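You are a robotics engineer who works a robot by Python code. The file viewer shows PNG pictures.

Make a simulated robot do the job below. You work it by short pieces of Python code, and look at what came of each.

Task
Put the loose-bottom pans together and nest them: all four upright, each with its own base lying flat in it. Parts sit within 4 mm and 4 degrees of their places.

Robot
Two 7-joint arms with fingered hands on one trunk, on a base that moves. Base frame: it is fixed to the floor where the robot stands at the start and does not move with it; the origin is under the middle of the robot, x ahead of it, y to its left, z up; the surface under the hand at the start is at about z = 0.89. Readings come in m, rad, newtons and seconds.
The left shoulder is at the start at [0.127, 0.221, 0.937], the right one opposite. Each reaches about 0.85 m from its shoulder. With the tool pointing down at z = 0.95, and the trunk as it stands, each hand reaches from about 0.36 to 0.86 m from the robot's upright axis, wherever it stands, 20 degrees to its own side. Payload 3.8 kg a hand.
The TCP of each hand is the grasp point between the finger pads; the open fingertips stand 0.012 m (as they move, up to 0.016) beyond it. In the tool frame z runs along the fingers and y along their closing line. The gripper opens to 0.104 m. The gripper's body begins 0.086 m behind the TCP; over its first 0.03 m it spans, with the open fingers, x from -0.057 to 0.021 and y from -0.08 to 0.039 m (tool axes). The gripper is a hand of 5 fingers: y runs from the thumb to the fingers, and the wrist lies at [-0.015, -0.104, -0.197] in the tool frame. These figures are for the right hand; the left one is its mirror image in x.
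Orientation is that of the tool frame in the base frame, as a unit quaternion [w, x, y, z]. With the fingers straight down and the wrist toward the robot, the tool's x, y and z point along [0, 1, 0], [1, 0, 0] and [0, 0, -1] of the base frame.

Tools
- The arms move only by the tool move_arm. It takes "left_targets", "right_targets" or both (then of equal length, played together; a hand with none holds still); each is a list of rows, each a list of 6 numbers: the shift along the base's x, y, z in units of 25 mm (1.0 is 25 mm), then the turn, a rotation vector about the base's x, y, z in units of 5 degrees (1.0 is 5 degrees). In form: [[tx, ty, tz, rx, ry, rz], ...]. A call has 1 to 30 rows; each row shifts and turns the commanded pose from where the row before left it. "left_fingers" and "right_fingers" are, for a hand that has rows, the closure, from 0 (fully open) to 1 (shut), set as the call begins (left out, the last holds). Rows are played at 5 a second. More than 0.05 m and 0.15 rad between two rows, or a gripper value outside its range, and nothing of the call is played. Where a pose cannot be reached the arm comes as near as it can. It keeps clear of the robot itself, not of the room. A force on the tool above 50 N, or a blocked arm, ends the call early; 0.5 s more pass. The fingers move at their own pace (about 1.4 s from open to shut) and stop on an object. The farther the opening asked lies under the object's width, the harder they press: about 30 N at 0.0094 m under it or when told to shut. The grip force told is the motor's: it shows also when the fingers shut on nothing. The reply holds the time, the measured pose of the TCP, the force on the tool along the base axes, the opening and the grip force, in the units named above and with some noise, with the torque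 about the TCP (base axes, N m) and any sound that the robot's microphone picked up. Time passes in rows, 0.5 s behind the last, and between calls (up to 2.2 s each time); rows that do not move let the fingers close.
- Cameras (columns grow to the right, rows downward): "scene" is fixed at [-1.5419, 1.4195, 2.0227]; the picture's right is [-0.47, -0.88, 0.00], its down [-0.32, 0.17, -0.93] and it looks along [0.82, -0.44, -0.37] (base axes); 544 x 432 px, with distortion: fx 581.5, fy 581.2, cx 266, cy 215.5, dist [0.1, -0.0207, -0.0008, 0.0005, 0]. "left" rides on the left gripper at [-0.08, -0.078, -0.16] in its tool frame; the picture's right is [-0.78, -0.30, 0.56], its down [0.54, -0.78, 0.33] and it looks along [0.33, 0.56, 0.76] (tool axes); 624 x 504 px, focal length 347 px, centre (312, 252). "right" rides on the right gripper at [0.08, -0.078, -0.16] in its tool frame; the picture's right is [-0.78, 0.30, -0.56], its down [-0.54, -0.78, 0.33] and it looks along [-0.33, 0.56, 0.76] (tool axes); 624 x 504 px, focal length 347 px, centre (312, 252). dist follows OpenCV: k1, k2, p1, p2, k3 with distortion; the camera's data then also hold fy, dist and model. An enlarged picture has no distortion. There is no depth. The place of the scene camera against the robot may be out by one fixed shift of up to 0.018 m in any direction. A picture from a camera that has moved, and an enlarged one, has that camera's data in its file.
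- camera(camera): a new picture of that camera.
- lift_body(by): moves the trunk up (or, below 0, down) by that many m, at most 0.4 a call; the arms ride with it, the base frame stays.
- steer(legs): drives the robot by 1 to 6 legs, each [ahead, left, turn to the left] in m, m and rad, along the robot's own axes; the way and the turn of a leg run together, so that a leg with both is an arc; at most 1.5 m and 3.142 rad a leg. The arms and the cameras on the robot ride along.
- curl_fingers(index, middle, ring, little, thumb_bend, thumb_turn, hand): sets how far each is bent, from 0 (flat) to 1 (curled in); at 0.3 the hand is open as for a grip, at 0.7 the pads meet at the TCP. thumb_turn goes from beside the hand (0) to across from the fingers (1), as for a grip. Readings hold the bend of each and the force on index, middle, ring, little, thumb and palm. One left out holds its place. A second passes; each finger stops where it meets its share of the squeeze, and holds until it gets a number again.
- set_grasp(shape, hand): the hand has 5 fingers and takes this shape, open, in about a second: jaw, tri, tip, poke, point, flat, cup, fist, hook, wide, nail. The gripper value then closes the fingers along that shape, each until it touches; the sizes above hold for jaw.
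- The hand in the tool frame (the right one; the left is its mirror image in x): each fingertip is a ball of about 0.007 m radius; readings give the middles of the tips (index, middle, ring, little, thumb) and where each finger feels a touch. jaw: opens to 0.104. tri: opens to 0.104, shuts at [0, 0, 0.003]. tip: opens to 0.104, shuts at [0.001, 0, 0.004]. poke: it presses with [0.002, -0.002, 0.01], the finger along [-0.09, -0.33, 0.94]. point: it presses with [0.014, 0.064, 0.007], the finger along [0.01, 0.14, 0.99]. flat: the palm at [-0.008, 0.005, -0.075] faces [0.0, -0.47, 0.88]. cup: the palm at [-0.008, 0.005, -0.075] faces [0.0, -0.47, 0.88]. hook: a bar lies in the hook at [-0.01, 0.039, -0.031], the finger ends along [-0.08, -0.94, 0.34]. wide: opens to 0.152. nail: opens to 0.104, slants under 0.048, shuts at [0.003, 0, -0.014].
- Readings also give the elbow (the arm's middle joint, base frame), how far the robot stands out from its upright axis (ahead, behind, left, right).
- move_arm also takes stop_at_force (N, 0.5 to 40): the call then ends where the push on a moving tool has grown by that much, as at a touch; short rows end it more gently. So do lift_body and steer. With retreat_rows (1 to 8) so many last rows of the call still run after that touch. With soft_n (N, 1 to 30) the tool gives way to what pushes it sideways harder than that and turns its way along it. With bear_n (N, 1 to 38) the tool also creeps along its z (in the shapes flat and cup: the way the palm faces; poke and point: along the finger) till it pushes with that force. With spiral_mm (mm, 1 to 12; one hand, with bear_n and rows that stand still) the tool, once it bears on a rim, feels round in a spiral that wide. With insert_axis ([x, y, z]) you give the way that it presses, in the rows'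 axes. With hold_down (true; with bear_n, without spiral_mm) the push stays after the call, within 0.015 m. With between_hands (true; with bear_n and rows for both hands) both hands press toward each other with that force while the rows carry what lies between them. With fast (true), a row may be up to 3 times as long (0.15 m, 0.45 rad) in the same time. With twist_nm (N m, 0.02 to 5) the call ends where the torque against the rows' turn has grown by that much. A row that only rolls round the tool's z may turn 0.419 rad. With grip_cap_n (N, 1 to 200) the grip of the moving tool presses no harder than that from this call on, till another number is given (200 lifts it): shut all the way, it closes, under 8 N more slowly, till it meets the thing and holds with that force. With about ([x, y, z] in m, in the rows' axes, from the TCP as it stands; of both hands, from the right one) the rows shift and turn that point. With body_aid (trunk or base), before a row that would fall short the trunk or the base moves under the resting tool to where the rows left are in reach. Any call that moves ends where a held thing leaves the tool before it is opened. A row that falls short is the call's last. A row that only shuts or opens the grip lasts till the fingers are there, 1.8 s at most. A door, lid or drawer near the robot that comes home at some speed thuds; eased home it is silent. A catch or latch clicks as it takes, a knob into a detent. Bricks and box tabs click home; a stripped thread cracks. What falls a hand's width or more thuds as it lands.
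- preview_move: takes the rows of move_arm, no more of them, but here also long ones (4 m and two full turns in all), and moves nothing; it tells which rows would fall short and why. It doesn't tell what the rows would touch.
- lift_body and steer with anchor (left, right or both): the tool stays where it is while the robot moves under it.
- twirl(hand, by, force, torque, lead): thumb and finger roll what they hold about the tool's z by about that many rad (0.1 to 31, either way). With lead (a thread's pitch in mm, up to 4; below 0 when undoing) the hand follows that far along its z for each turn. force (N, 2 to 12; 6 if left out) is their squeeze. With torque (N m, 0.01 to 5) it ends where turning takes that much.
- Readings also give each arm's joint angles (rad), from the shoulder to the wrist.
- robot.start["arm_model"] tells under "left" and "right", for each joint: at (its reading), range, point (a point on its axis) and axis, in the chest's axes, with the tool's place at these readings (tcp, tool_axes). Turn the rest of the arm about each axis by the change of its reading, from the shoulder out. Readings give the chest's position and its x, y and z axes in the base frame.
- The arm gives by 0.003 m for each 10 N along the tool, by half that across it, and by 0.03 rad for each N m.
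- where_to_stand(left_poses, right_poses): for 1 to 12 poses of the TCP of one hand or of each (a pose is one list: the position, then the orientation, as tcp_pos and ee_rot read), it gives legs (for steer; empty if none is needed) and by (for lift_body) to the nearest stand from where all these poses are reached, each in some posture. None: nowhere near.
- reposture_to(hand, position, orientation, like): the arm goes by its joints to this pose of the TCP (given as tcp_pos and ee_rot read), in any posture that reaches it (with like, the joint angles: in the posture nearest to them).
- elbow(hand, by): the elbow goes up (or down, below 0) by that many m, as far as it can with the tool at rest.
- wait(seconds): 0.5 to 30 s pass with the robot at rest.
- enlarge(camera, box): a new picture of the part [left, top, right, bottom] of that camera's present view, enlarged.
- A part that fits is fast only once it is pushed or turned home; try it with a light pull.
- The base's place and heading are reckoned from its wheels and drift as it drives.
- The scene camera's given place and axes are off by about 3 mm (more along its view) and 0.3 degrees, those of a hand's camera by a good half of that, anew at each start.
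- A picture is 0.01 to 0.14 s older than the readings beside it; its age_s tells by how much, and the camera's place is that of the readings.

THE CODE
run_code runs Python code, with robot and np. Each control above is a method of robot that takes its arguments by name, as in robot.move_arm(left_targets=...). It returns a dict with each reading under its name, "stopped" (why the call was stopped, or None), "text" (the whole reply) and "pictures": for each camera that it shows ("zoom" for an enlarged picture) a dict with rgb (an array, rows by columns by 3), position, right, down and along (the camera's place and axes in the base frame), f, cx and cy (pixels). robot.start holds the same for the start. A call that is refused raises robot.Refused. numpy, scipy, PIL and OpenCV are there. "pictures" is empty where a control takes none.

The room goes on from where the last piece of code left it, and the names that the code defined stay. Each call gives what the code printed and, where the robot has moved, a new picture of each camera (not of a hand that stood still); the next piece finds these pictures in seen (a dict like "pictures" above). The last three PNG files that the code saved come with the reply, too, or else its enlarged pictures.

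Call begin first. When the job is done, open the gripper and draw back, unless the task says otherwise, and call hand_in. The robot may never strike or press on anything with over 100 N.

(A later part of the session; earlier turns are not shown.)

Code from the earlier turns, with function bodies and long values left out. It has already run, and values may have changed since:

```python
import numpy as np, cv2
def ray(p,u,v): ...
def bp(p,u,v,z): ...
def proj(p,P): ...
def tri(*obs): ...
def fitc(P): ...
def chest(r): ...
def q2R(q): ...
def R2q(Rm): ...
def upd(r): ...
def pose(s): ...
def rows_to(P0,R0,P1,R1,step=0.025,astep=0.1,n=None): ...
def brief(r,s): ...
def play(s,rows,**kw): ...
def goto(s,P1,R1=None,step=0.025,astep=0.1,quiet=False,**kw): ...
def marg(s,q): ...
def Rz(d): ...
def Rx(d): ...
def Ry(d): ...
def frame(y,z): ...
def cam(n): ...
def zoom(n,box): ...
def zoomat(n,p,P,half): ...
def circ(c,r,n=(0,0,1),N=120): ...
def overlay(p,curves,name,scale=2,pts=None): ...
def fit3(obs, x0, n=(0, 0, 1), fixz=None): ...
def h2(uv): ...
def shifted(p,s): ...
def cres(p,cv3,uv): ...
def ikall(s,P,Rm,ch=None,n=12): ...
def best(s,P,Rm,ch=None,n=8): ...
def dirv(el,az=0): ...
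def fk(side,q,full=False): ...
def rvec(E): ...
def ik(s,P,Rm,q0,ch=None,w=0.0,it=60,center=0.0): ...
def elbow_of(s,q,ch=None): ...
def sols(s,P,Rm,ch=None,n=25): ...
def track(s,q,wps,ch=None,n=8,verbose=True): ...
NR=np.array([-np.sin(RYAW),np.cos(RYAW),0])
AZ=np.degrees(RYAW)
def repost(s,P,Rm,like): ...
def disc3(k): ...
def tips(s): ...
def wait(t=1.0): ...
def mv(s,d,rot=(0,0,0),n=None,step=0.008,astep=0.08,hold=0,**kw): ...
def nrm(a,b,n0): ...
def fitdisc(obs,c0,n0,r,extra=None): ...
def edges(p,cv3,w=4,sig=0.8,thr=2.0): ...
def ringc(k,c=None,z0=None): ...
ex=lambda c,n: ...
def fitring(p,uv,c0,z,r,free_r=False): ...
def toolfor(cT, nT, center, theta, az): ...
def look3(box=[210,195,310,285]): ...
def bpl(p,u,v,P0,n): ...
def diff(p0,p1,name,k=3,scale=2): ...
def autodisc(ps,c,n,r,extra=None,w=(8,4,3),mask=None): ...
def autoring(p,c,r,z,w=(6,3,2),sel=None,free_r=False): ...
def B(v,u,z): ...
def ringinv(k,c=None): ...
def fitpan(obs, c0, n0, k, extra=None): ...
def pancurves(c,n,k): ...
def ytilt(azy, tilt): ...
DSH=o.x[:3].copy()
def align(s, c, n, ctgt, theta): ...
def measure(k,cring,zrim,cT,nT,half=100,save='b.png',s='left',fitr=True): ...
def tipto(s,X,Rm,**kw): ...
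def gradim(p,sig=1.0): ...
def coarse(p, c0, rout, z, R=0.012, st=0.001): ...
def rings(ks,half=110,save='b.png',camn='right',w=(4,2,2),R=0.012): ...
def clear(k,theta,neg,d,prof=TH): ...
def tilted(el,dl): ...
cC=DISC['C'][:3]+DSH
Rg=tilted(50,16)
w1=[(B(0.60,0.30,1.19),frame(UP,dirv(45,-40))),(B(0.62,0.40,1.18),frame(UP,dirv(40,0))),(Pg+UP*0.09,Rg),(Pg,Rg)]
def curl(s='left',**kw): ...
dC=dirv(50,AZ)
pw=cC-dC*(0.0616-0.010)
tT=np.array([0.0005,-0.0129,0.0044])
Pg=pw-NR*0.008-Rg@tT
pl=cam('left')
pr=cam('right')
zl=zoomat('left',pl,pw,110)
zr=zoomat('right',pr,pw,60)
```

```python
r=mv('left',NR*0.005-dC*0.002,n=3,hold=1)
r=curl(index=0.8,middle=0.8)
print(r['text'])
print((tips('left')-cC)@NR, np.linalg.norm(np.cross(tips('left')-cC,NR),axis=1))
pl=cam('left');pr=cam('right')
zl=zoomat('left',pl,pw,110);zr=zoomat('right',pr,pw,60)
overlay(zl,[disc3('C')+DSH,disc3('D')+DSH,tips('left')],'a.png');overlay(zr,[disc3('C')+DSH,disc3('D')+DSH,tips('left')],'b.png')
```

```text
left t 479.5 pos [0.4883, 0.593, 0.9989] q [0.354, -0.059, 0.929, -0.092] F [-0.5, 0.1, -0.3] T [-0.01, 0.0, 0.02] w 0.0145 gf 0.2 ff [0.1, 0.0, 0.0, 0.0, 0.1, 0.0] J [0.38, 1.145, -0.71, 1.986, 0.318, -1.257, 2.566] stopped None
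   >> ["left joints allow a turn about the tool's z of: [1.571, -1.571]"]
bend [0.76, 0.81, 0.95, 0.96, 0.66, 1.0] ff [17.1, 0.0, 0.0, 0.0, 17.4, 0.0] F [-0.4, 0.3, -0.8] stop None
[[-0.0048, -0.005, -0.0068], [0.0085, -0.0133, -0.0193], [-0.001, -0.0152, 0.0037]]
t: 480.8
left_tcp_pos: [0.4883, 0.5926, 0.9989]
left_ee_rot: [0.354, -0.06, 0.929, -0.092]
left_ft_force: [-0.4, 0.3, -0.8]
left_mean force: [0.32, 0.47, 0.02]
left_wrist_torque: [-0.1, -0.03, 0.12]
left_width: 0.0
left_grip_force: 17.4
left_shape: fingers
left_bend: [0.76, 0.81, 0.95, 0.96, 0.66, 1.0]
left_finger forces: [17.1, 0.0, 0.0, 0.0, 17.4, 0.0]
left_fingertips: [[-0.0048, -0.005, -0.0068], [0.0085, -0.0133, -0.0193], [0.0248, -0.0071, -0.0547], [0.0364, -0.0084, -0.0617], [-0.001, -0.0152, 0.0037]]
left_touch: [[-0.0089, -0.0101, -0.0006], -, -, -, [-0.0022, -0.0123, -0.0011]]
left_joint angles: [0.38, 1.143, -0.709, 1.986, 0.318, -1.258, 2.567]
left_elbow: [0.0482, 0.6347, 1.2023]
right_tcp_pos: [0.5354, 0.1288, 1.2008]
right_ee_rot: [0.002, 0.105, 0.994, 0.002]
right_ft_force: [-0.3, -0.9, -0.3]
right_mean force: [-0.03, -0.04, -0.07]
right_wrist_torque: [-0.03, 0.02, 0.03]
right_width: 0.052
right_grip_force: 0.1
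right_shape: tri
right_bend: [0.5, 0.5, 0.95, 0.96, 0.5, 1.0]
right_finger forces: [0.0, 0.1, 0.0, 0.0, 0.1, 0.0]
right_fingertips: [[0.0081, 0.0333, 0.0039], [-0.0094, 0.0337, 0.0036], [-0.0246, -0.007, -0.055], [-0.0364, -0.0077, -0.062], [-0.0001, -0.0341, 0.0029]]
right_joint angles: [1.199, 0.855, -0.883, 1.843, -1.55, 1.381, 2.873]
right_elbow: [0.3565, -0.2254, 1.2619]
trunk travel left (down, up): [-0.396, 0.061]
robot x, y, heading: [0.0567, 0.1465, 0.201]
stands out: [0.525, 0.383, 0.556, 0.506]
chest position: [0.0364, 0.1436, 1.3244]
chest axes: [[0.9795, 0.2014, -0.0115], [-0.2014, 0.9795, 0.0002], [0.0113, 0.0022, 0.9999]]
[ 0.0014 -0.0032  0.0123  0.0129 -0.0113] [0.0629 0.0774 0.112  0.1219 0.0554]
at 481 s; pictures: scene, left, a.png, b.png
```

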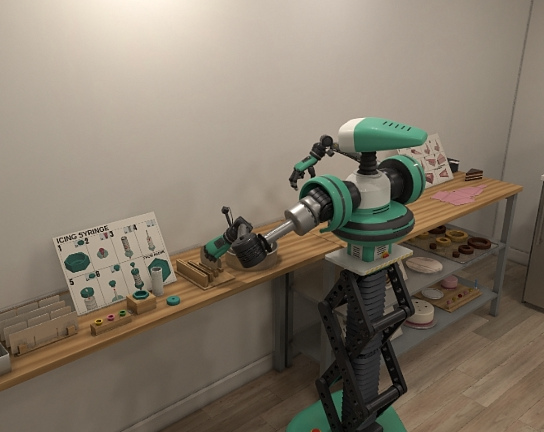

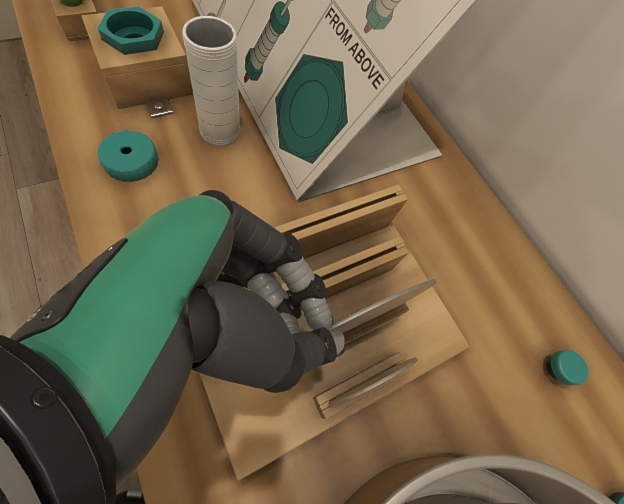

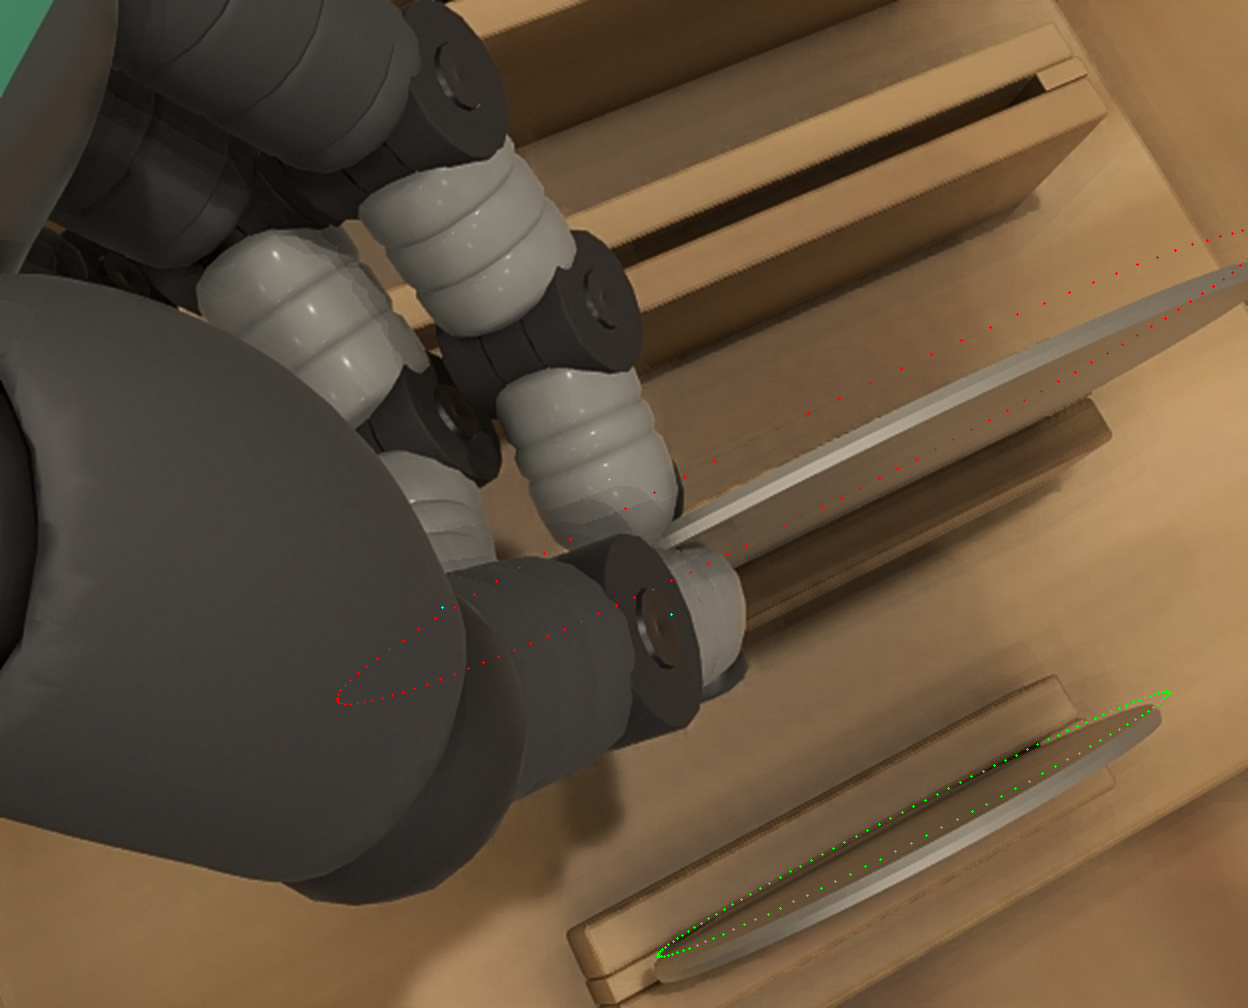

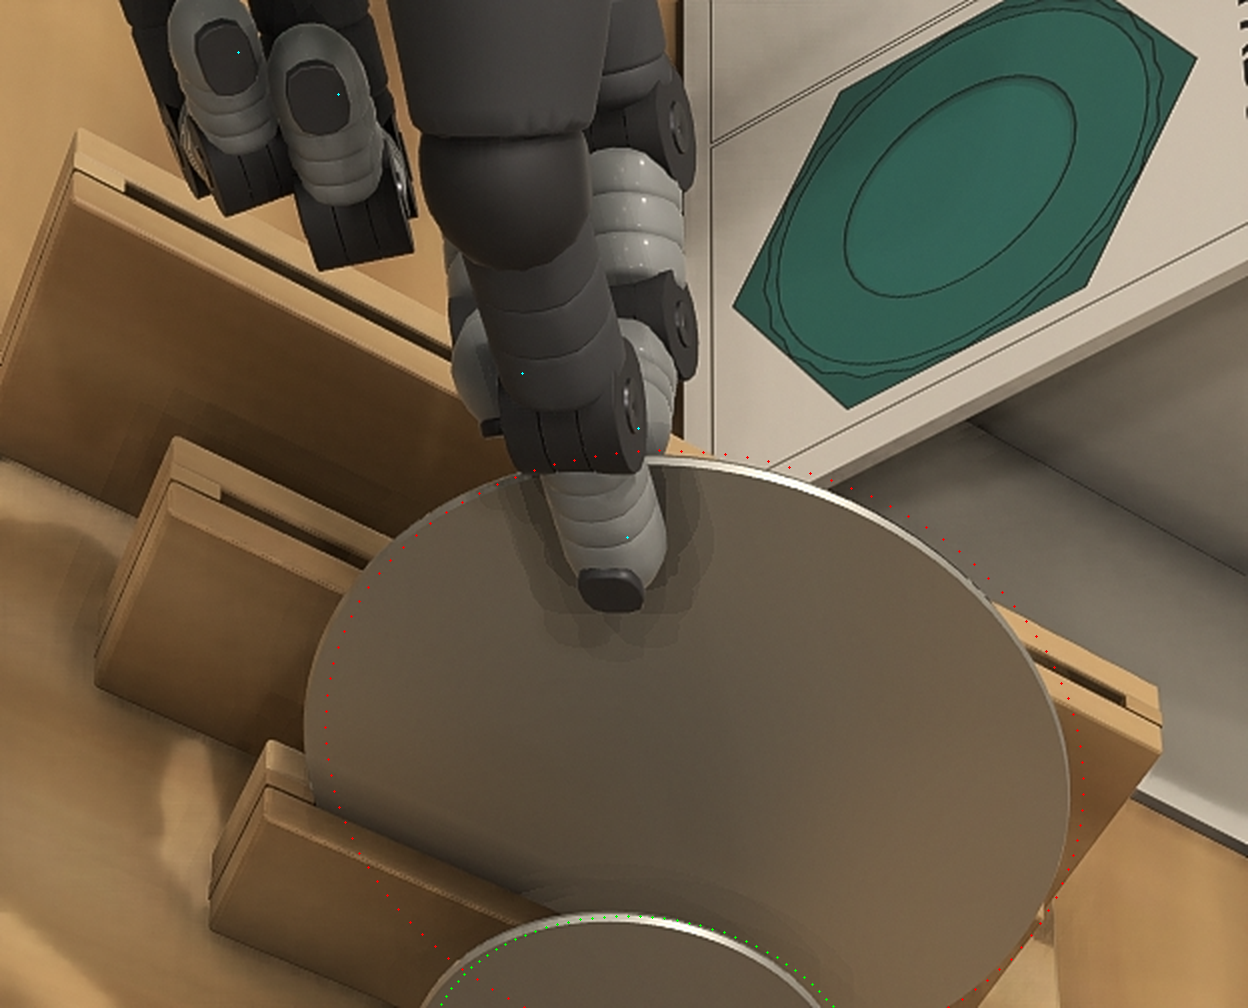

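```python
r=curl(thumb_bend=0.58)
r=curl(index=0.64,middle=0.64)
r=mv('left',NR*0.006+dC*0.001,n=3,hold=1)
r=curl(index=0.72,middle=0.72)
print((tips('left')-cC)@NR, np.linalg.norm(np.cross(tips('left')-cC,NR),axis=1))
pl=cam('left');pr=cam('right')
zl=zoomat('left',pl,pw,110);zr=zoomat('right',pr,pw,60)
overlay(zl,[disc3('C')+DSH,disc3('D')+DSH,tips('left')],'a.png');overlay(zr,[disc3('C')+DSH,disc3('D')+DSH,tips('left')],'b.png')
```

```text
bend [0.8, 0.8, 0.95, 0.96, 0.58, 1.0] ff [0.0, 0.0, 0.1, 0.0, 0.0, 0.0] F [0.6, 0.3, -0.8] stop None
[[-0.0053, -0.0135, -0.0149], [0.0094, -0.0101, -0.0158], [-0.0001, -0.0261, 0.0034]]
bend [0.75, 0.61, 0.95, 0.96, 0.58, 1.0] ff [14.3, 0.1, 0.0, 0.0, 0.0, 0.0] F [-10.9, -3.2, 9.0] stop None
[[-0.0063, -0.0004, -0.0058], [0.0111, 0.0184, 0.0051], [-0.0001, -0.0261, 0.0034]]
left t 484.7 pos [0.4907, 0.6007, 0.9975] q [0.354, -0.059, 0.929, -0.092] F [0.2, -0.1, -0.2] T [0.0, -0.01, -0.03] w 0.0248 gf 0.0 ff [0.0, 0.1, 0.1, 0.0, 0.0, 0.1] J [0.375, 1.155, -0.705, 1.974, 0.325, -1.237, 2.562] stopped None
   >> ["left joints allow a turn about the tool's z of: [1.571, -1.571]"]
bend [0.72, 0.72, 0.95, 0.96, 0.58, 1.0] ff [0.0, 0.0, 0.0, 0.0, 0.0, 0.1] F [0.5, 0.8, -0.6] stop None
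[[-0.006, 0.0017, 0.001], [0.0098, 0.003, -0.0003], [-0.0005, -0.0247, 0.0035]]
[ 0.0109  0.0124  0.0176  0.0182 -0.0152] [0.0532 0.0546 0.1116 0.1214 0.0577]
at 486 s; pictures: scene, left, a.png, b.png
```

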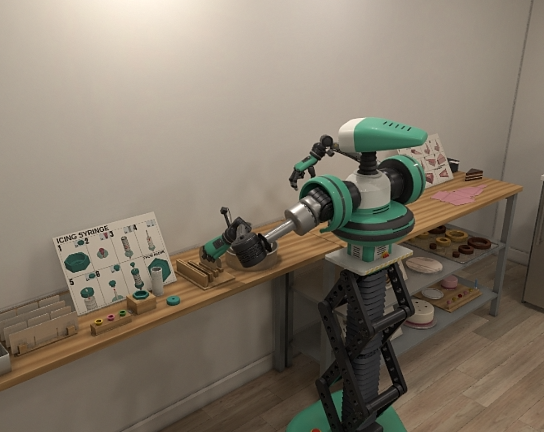

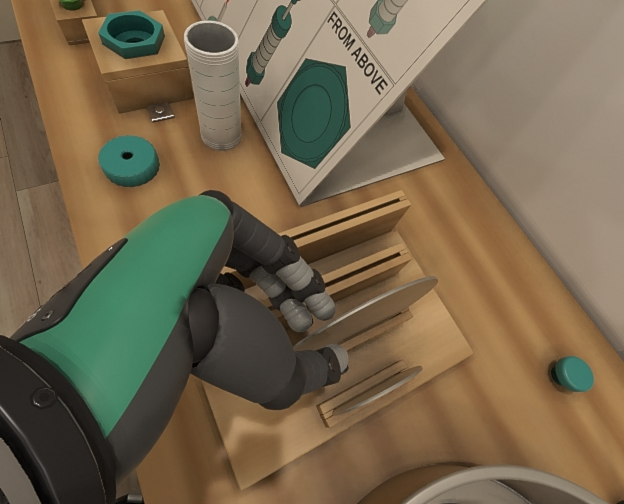

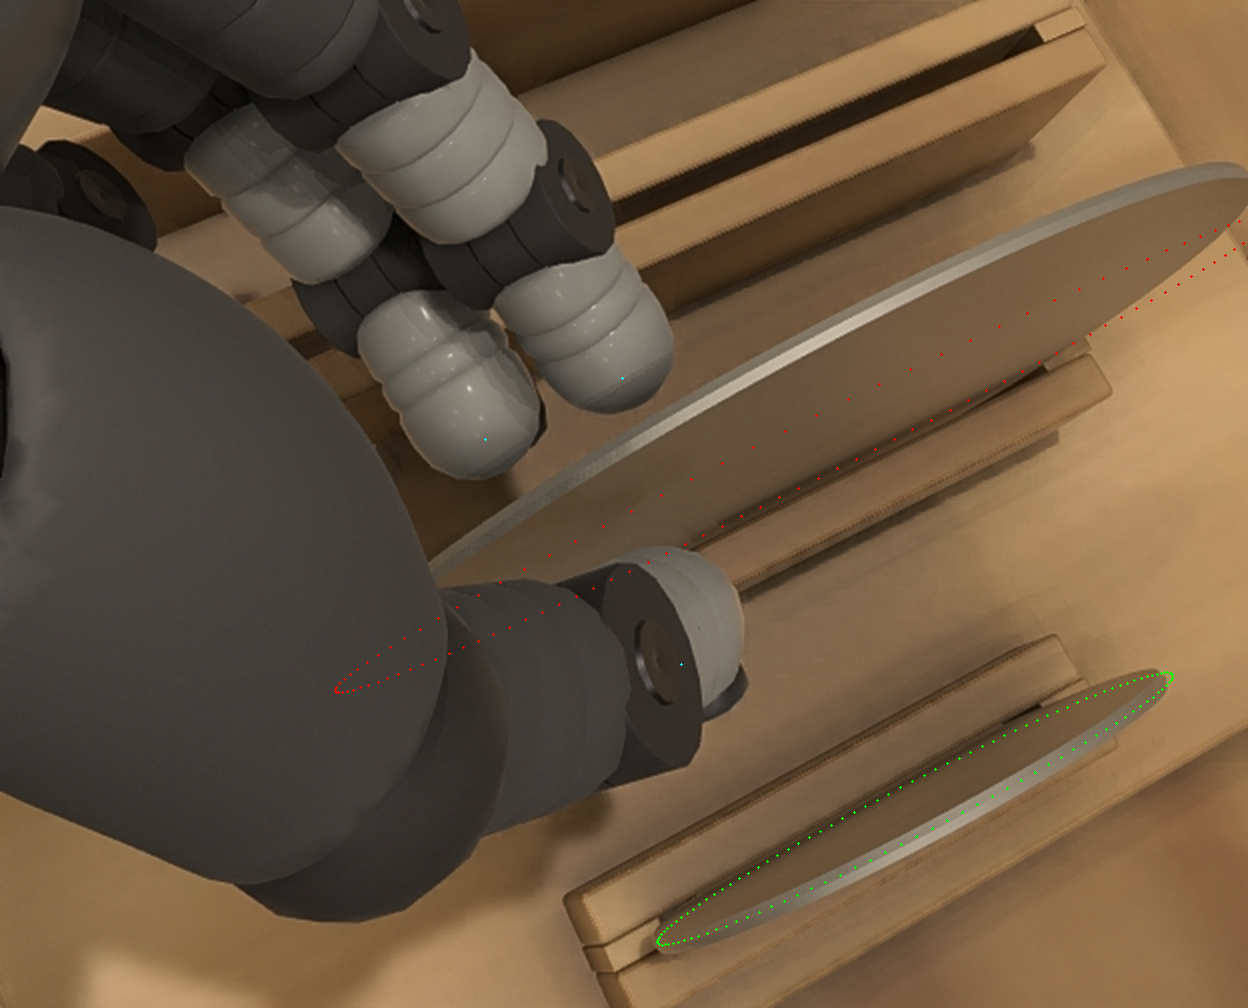

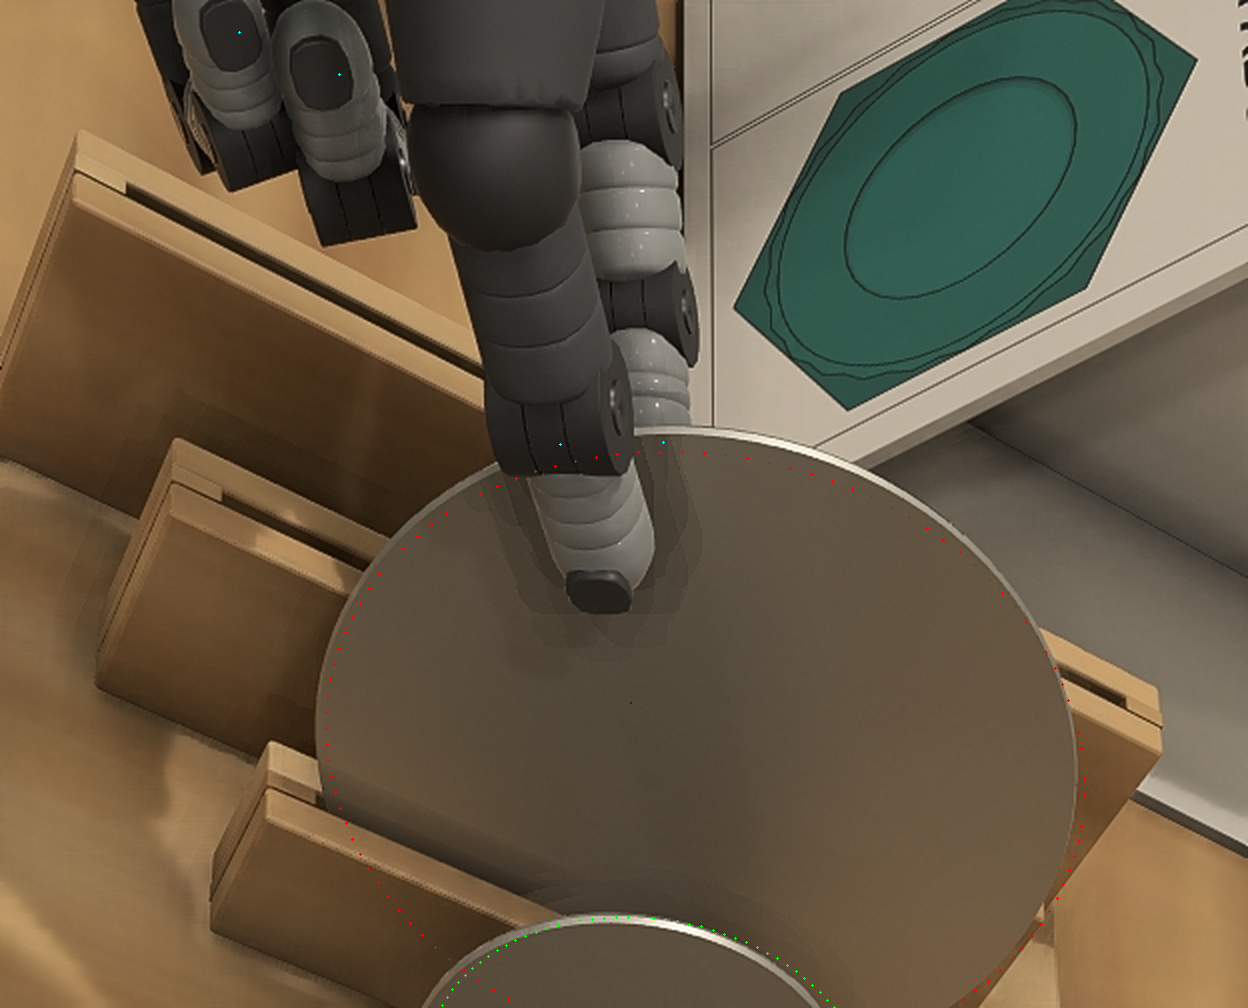

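```python
r=mv('left',-NR*0.003+dC*0.002,n=2,hold=1)
r=curl(index=0.725,middle=0.73)
r=curl(thumb_bend=0.71)
print(r['left_touch'],r['left_wrist_torque'])
t=np.array(r['left_fingertips']);dd=(t[0]+t[1])/2-t[4];print('neg droop',np.degrees(np.arctan2(-dd[2],dd[1])))
print((tips('left')-cC)@NR, np.linalg.norm(np.cross(tips('left')-cC,NR),axis=1))
pl=cam('left');pr=cam('right')
zl=zoomat('left',pl,pw,110);zr=zoomat('right',pr,pw,60)
overlay(zl,[disc3('C')+DSH,disc3('D')+DSH,tips('left')],'a.png');overlay(zr,[disc3('C')+DSH,disc3('D')+DSH,tips('left')],'b.png')
```

```text
left t 486.3 pos [0.4912, 0.596, 0.9967] q [0.354, -0.059, 0.929, -0.092] F [-0.2, -0.2, -0.3] T [0.0, 0.0, 0.01] w 0.0132 gf 0.0 ff [0.0, 0.0, 0.0, 0.1, 0.0, 0.0] J [0.379, 1.14, -0.709, 1.97, 0.316, -1.244, 2.559] stopped None
   >> ["left joints allow a turn about the tool's z of: [1.571, -1.571]"]
bend [0.72, 0.73, 0.95, 0.96, 0.58, 1.0] ff [0.0, 0.0, 0.0, 0.0, 0.1, 0.0] F [0.0, -0.6, -0.2] stop None
[[-0.006, 0.0017, 0.001], [0.0101, 0.0013, -0.0012], [-0.0005, -0.0247, 0.0035]]
bend [0.71, 0.72, 0.95, 0.96, 0.7, 1.0] ff [5.4, 6.5, 0.0, 0.0, 15.6, 0.1] F [1.1, -4.5, 2.0] stop None
[[-0.0054, 0.0028, 0.0019], [0.0119, 0.0034, -0.0014], [-0.0011, -0.0093, 0.0026]]
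[[-0.0052, -0.0019, 0.0039], [0.0148, -0.0012, 0.0056], None, None, [-0.0008, -0.0039, 0.0024]] [0.05, 0.0, -0.02]
neg droop 10.731206908412451
[ 0.007   0.0084  0.0129  0.0135 -0.0048] [0.0489 0.0524 0.1081 0.1179 0.0511]
at 489 s; pictures: scene, left, a.png, b.png
```

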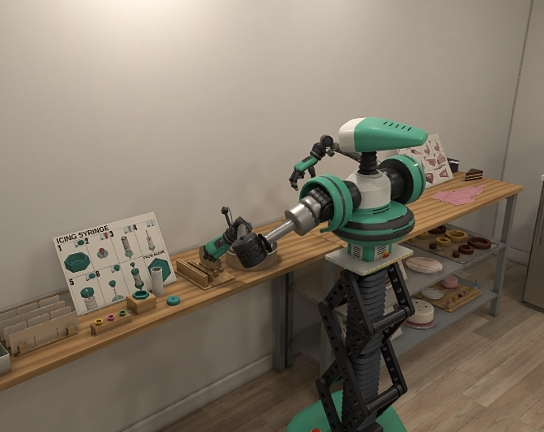

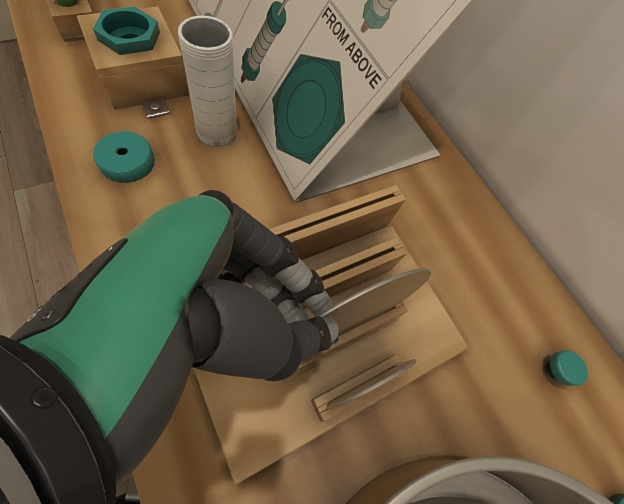

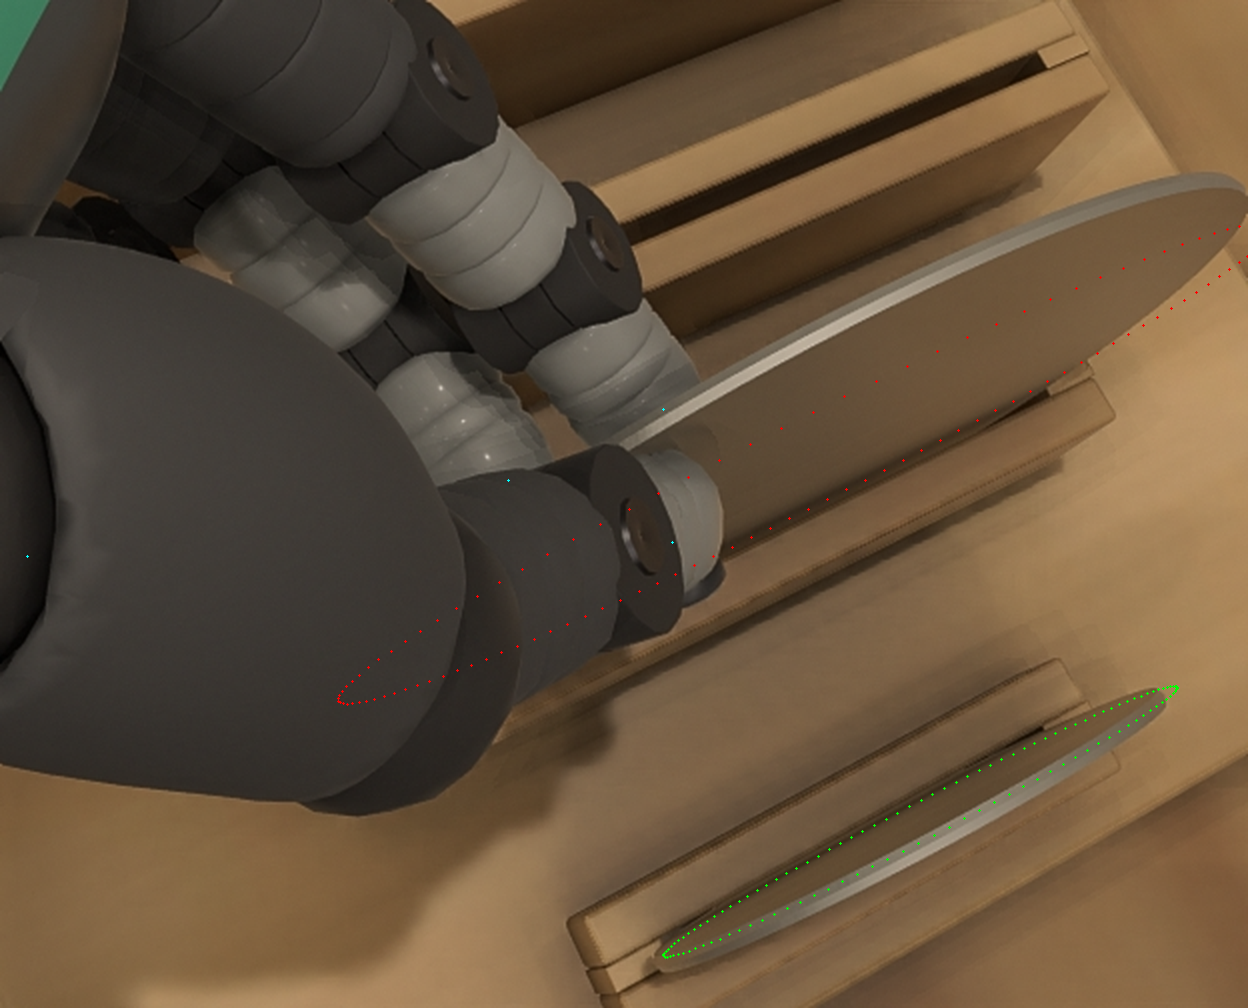

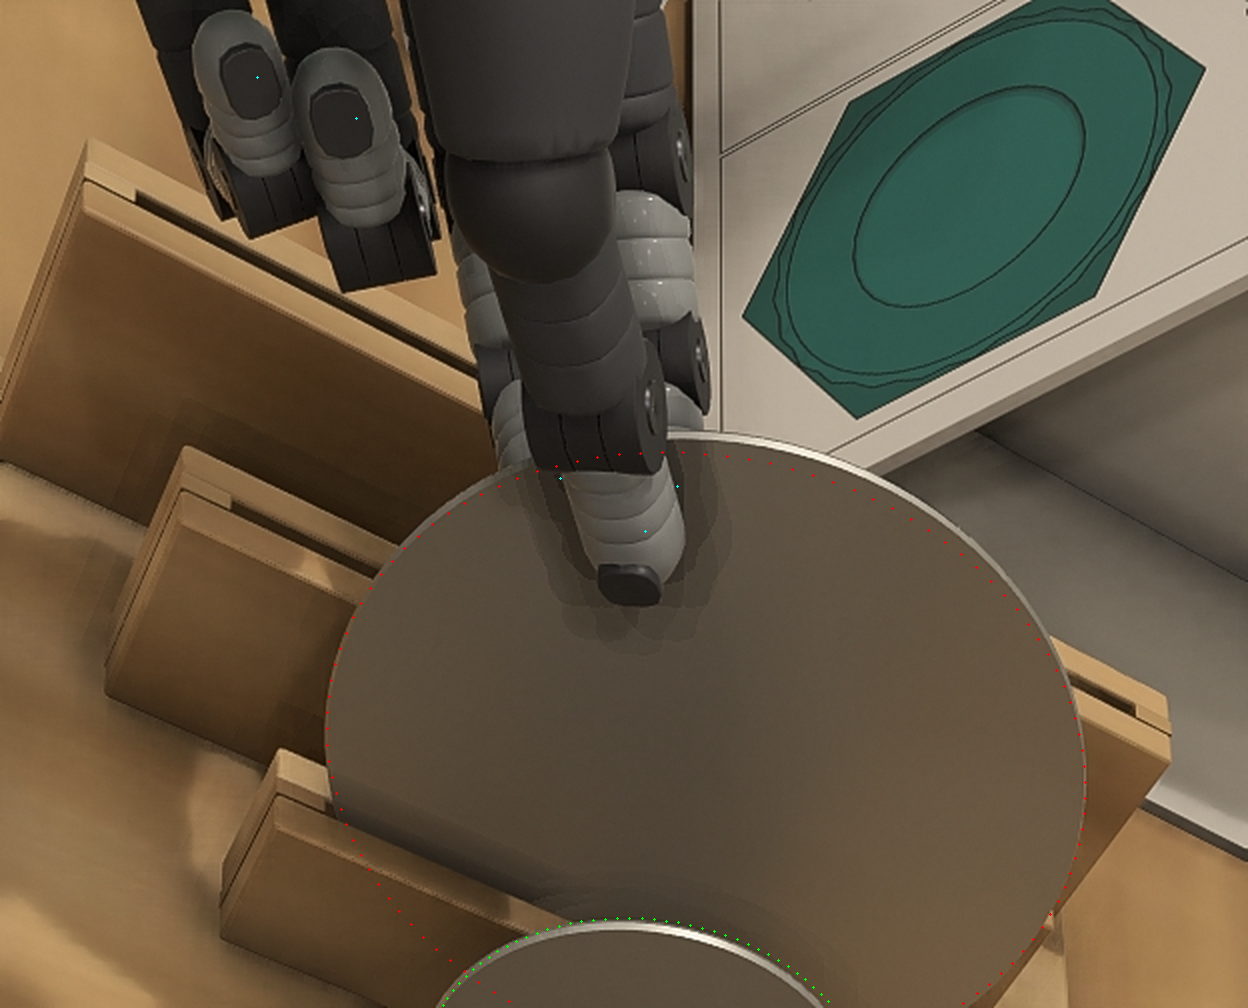

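```python
r=mv('left',-NR*0.003,n=2,hold=2)
r=mv('left',[0,0,0.02],step=0.004,stop_at_force=5)
if not r['stopped']:
    r=mv('left',[0,0,0.05],step=0.006)
    r=mv('left',[0,0,0.08],step=0.012,hold=2)
print(r['left_touch'],r['left_fingertips'])
P,Rm=pose('left')
a=np.radians(11);nT=np.array([0,np.cos(a),-np.sin(a)]);cT=np.array([0,-0.003,0.002])+0.051*np.array([0,np.sin(a),np.cos(a)])
pl=cam('left');pr=cam('right')
zl=zoomat('left',pl,P+Rm@cT,150);zr=zoomat('right',pr,P+Rm@cT,90)
cv=circ(P+Rm@cT,0.0616,Rm@nT)
overlay(zl,[cv],'a.png');overlay(zr,[cv],'b.png')
```

```text
left t 489.6 pos [0.4908, 0.5932, 0.9954] q [0.354, -0.059, 0.929, -0.091] F [-0.7, -0.8, 1.9] T [0.05, 0.04, 0.01] w 0.0003 gf 13.8 ff [1.5, 11.7, 0.0, 0.0, 13.6, 0.0] J [0.38, 1.134, -0.71, 1.974, 0.311, -1.255, 2.56] stopped None
   >> ["left joints allow a turn about the tool's z of: [1.571, -1.571]"]
left t 491.0 pos [0.4903, 0.5934, 1.0164] q [0.353, -0.058, 0.929, -0.091] F [0.1, 1.1, -1.7] T [0.11, 0.0, -0.04] w 0.0003 gf 12.9 ff [4.4, 8.7, 0.0, 0.0, 12.4, 0.0] J [0.398, 1.154, -0.684, 2.009, 0.351, -1.29, 2.538] stopped None
   >> ["left joints allow a turn about the tool's z of: [1.571, -1.571]"]
left t 493.2 pos [0.4914, 0.5934, 1.0663] q [0.353, -0.059, 0.929, -0.093] F [0.6, 0.0, -1.0] T [-0.02, 0.04, 0.0] w 0.0003 gf 11.0 ff [4.6, 6.6, 0.0, 0.0, 11.1, 0.0] J [0.468, 1.204, -0.644, 2.073, 0.461, -1.367, 2.498] stopped None
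   >> ["left joints allow a turn about the tool's z of: [1.571, -1.222]"]
left t 495.1 pos [0.4912, 0.5923, 1.1462] q [0.353, -0.059, 0.929, -0.093] F [0.2, -0.1, -0.6] T [0.02, 0.02, 0.02] w 0.0003 gf 10.9 ff [4.7, 6.6, 0.0, 0.0, 11.1, 0.0] J [0.588, 1.218, -0.541, 2.128, 0.614, -1.522, 2.395] stopped None
   >> ["left joints allow a turn about the tool's z of: [1.571, -1.047]"]
[[-0.005, -0.0031, 0.0017], [0.0057, -0.0046, 0.0042], None, None, [0.0008, -0.006, 0.0033]] [[-0.0056, 0.0013, 0.0011], [0.0084, -0.0009, -0.0033], [0.0248, -0.0071, -0.0547], [0.0364, -0.0084, -0.0617], [-0.0008, -0.0114, 0.004]]
at 495 s; pictures: scene, left, a.png, b.png
```

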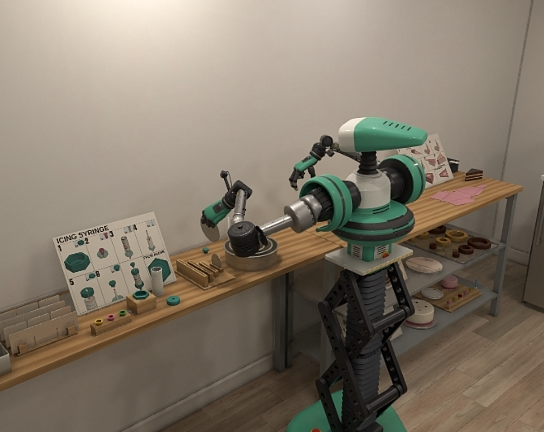

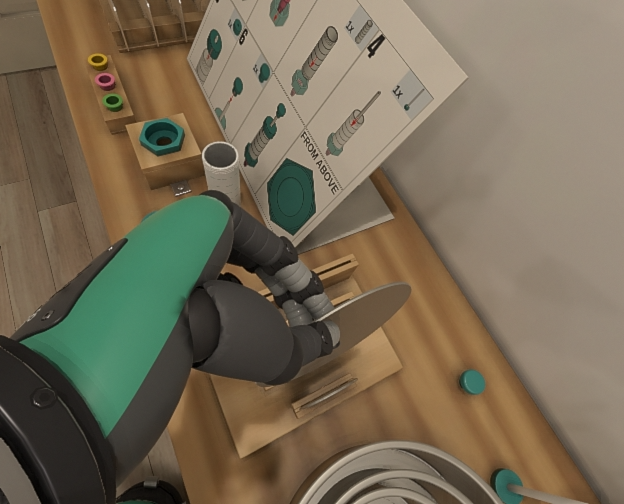

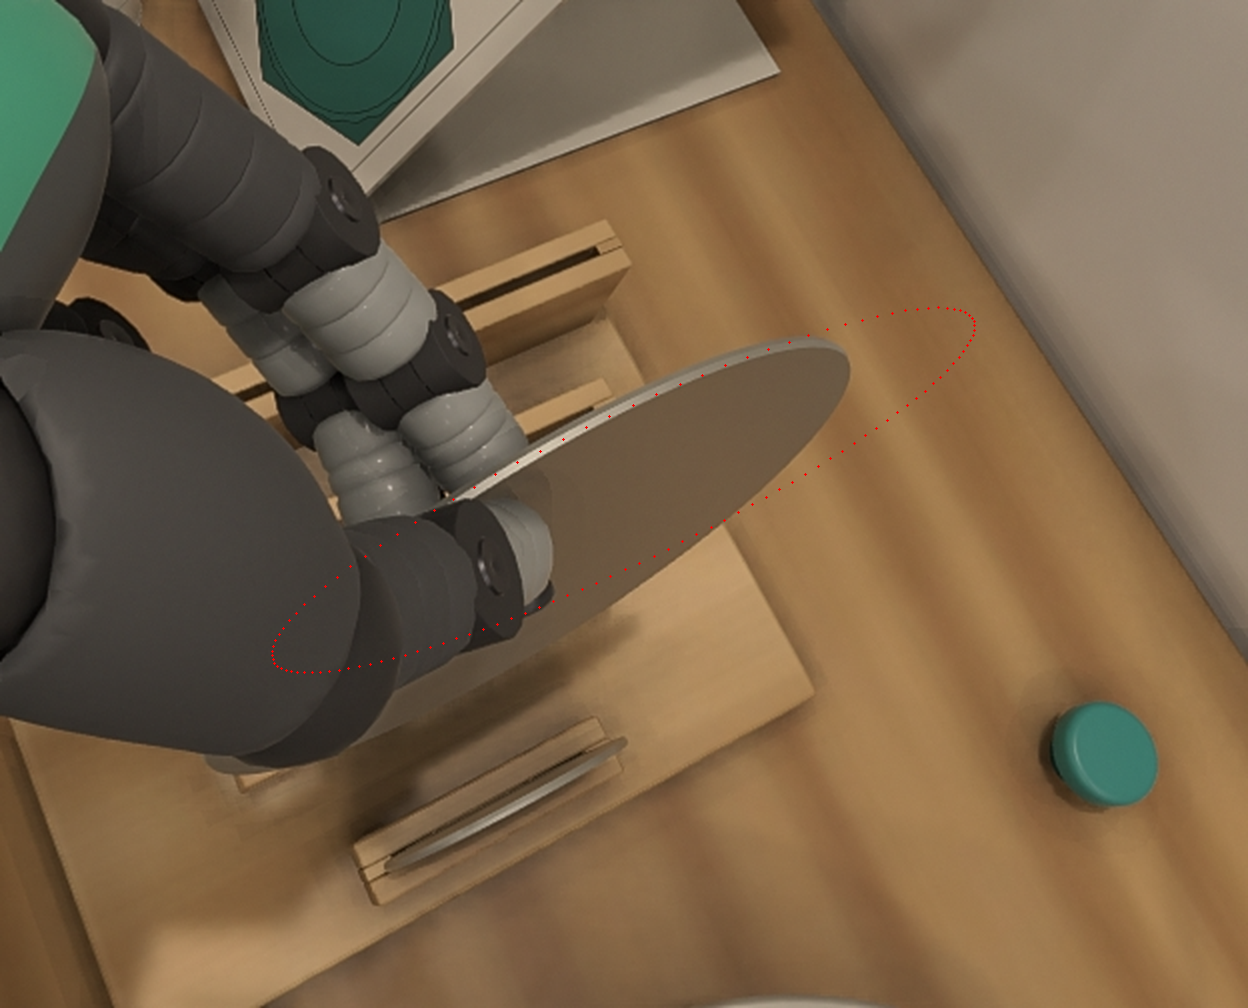

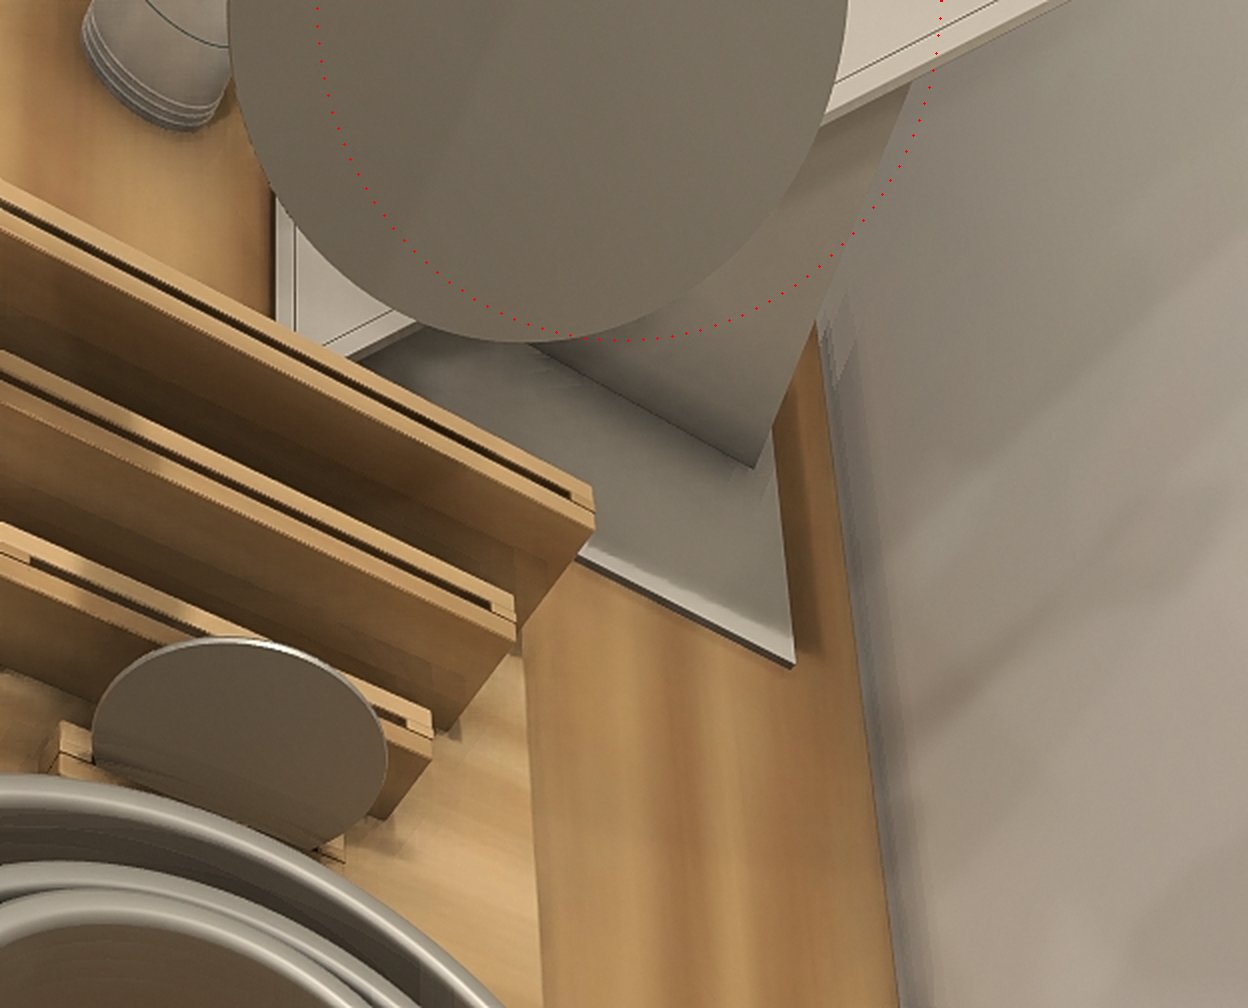

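```python
uvl=h2([(500,478),(600,420),(700,372),(800,343),(848,368),(820,430),(740,508),(620,596),(500,665),(400,720),(240,772),(208,760)])
uvr=h2([(229,10),(236,100),(270,180),(330,262),(420,322),(520,342),(620,328),(720,275),(790,193),(830,95),(847,10)])
pinch=P+Rm@[0.0005,-0.0055,0.002]
c,n,res=fitdisc([(zl,uvl),(zr,uvr)],P+Rm@(cT+[0.017,0,0]),Rm@nT,0.0616,extra=lambda c,n:[((pinch-c)@n)*700])
cT=Rm.T@(c-P);nT=Rm.T@n
print(cT,nT,np.round(res,1),'depth',0.0616-np.linalg.norm(c-pinch),'neg',np.degrees(np.arctan2(-nT[2],nT[1])))
overlay(zl,[circ(c,0.0616,n)],'a.png');overlay(zr,[circ(c,0.0616,n)],'b.png')
r=wait(1.0);print(r['left_finger forces'],r['left_fingertips'],r['left_touch'])
```

```text
[0.0168 0.0034 0.0487] [ 0.1149  0.9735 -0.1976] [-0.3 -0.1  0.1 -0.1 -1.8 -0.   0.4  0.4 -0.4  0.3  0.1 -1.3 -0.3  0.4 -0.6 -0.4 -0.2 -0.4  0.1  0.9  0.2 -1.1 -0.7 -0.9] depth 0.011365352062441242 neg 11.471042546734727
[4.7, 6.6, 0.0, 0.0, 11.0, 0.1] [[-0.0056, 0.0013, 0.0011], [0.0084, -0.0009, -0.0033], [0.0248, -0.0071, -0.0547], [0.0364, -0.0084, -0.0617], [-0.0008, -0.0114, 0.004]] [[-0.0051, -0.0032, 0.0011], [0.0045, -0.0036, 0.0027], None, None, [-0.0002, -0.0057, 0.0032]]
at 496 s; pictures: scene, a.png, b.png
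```

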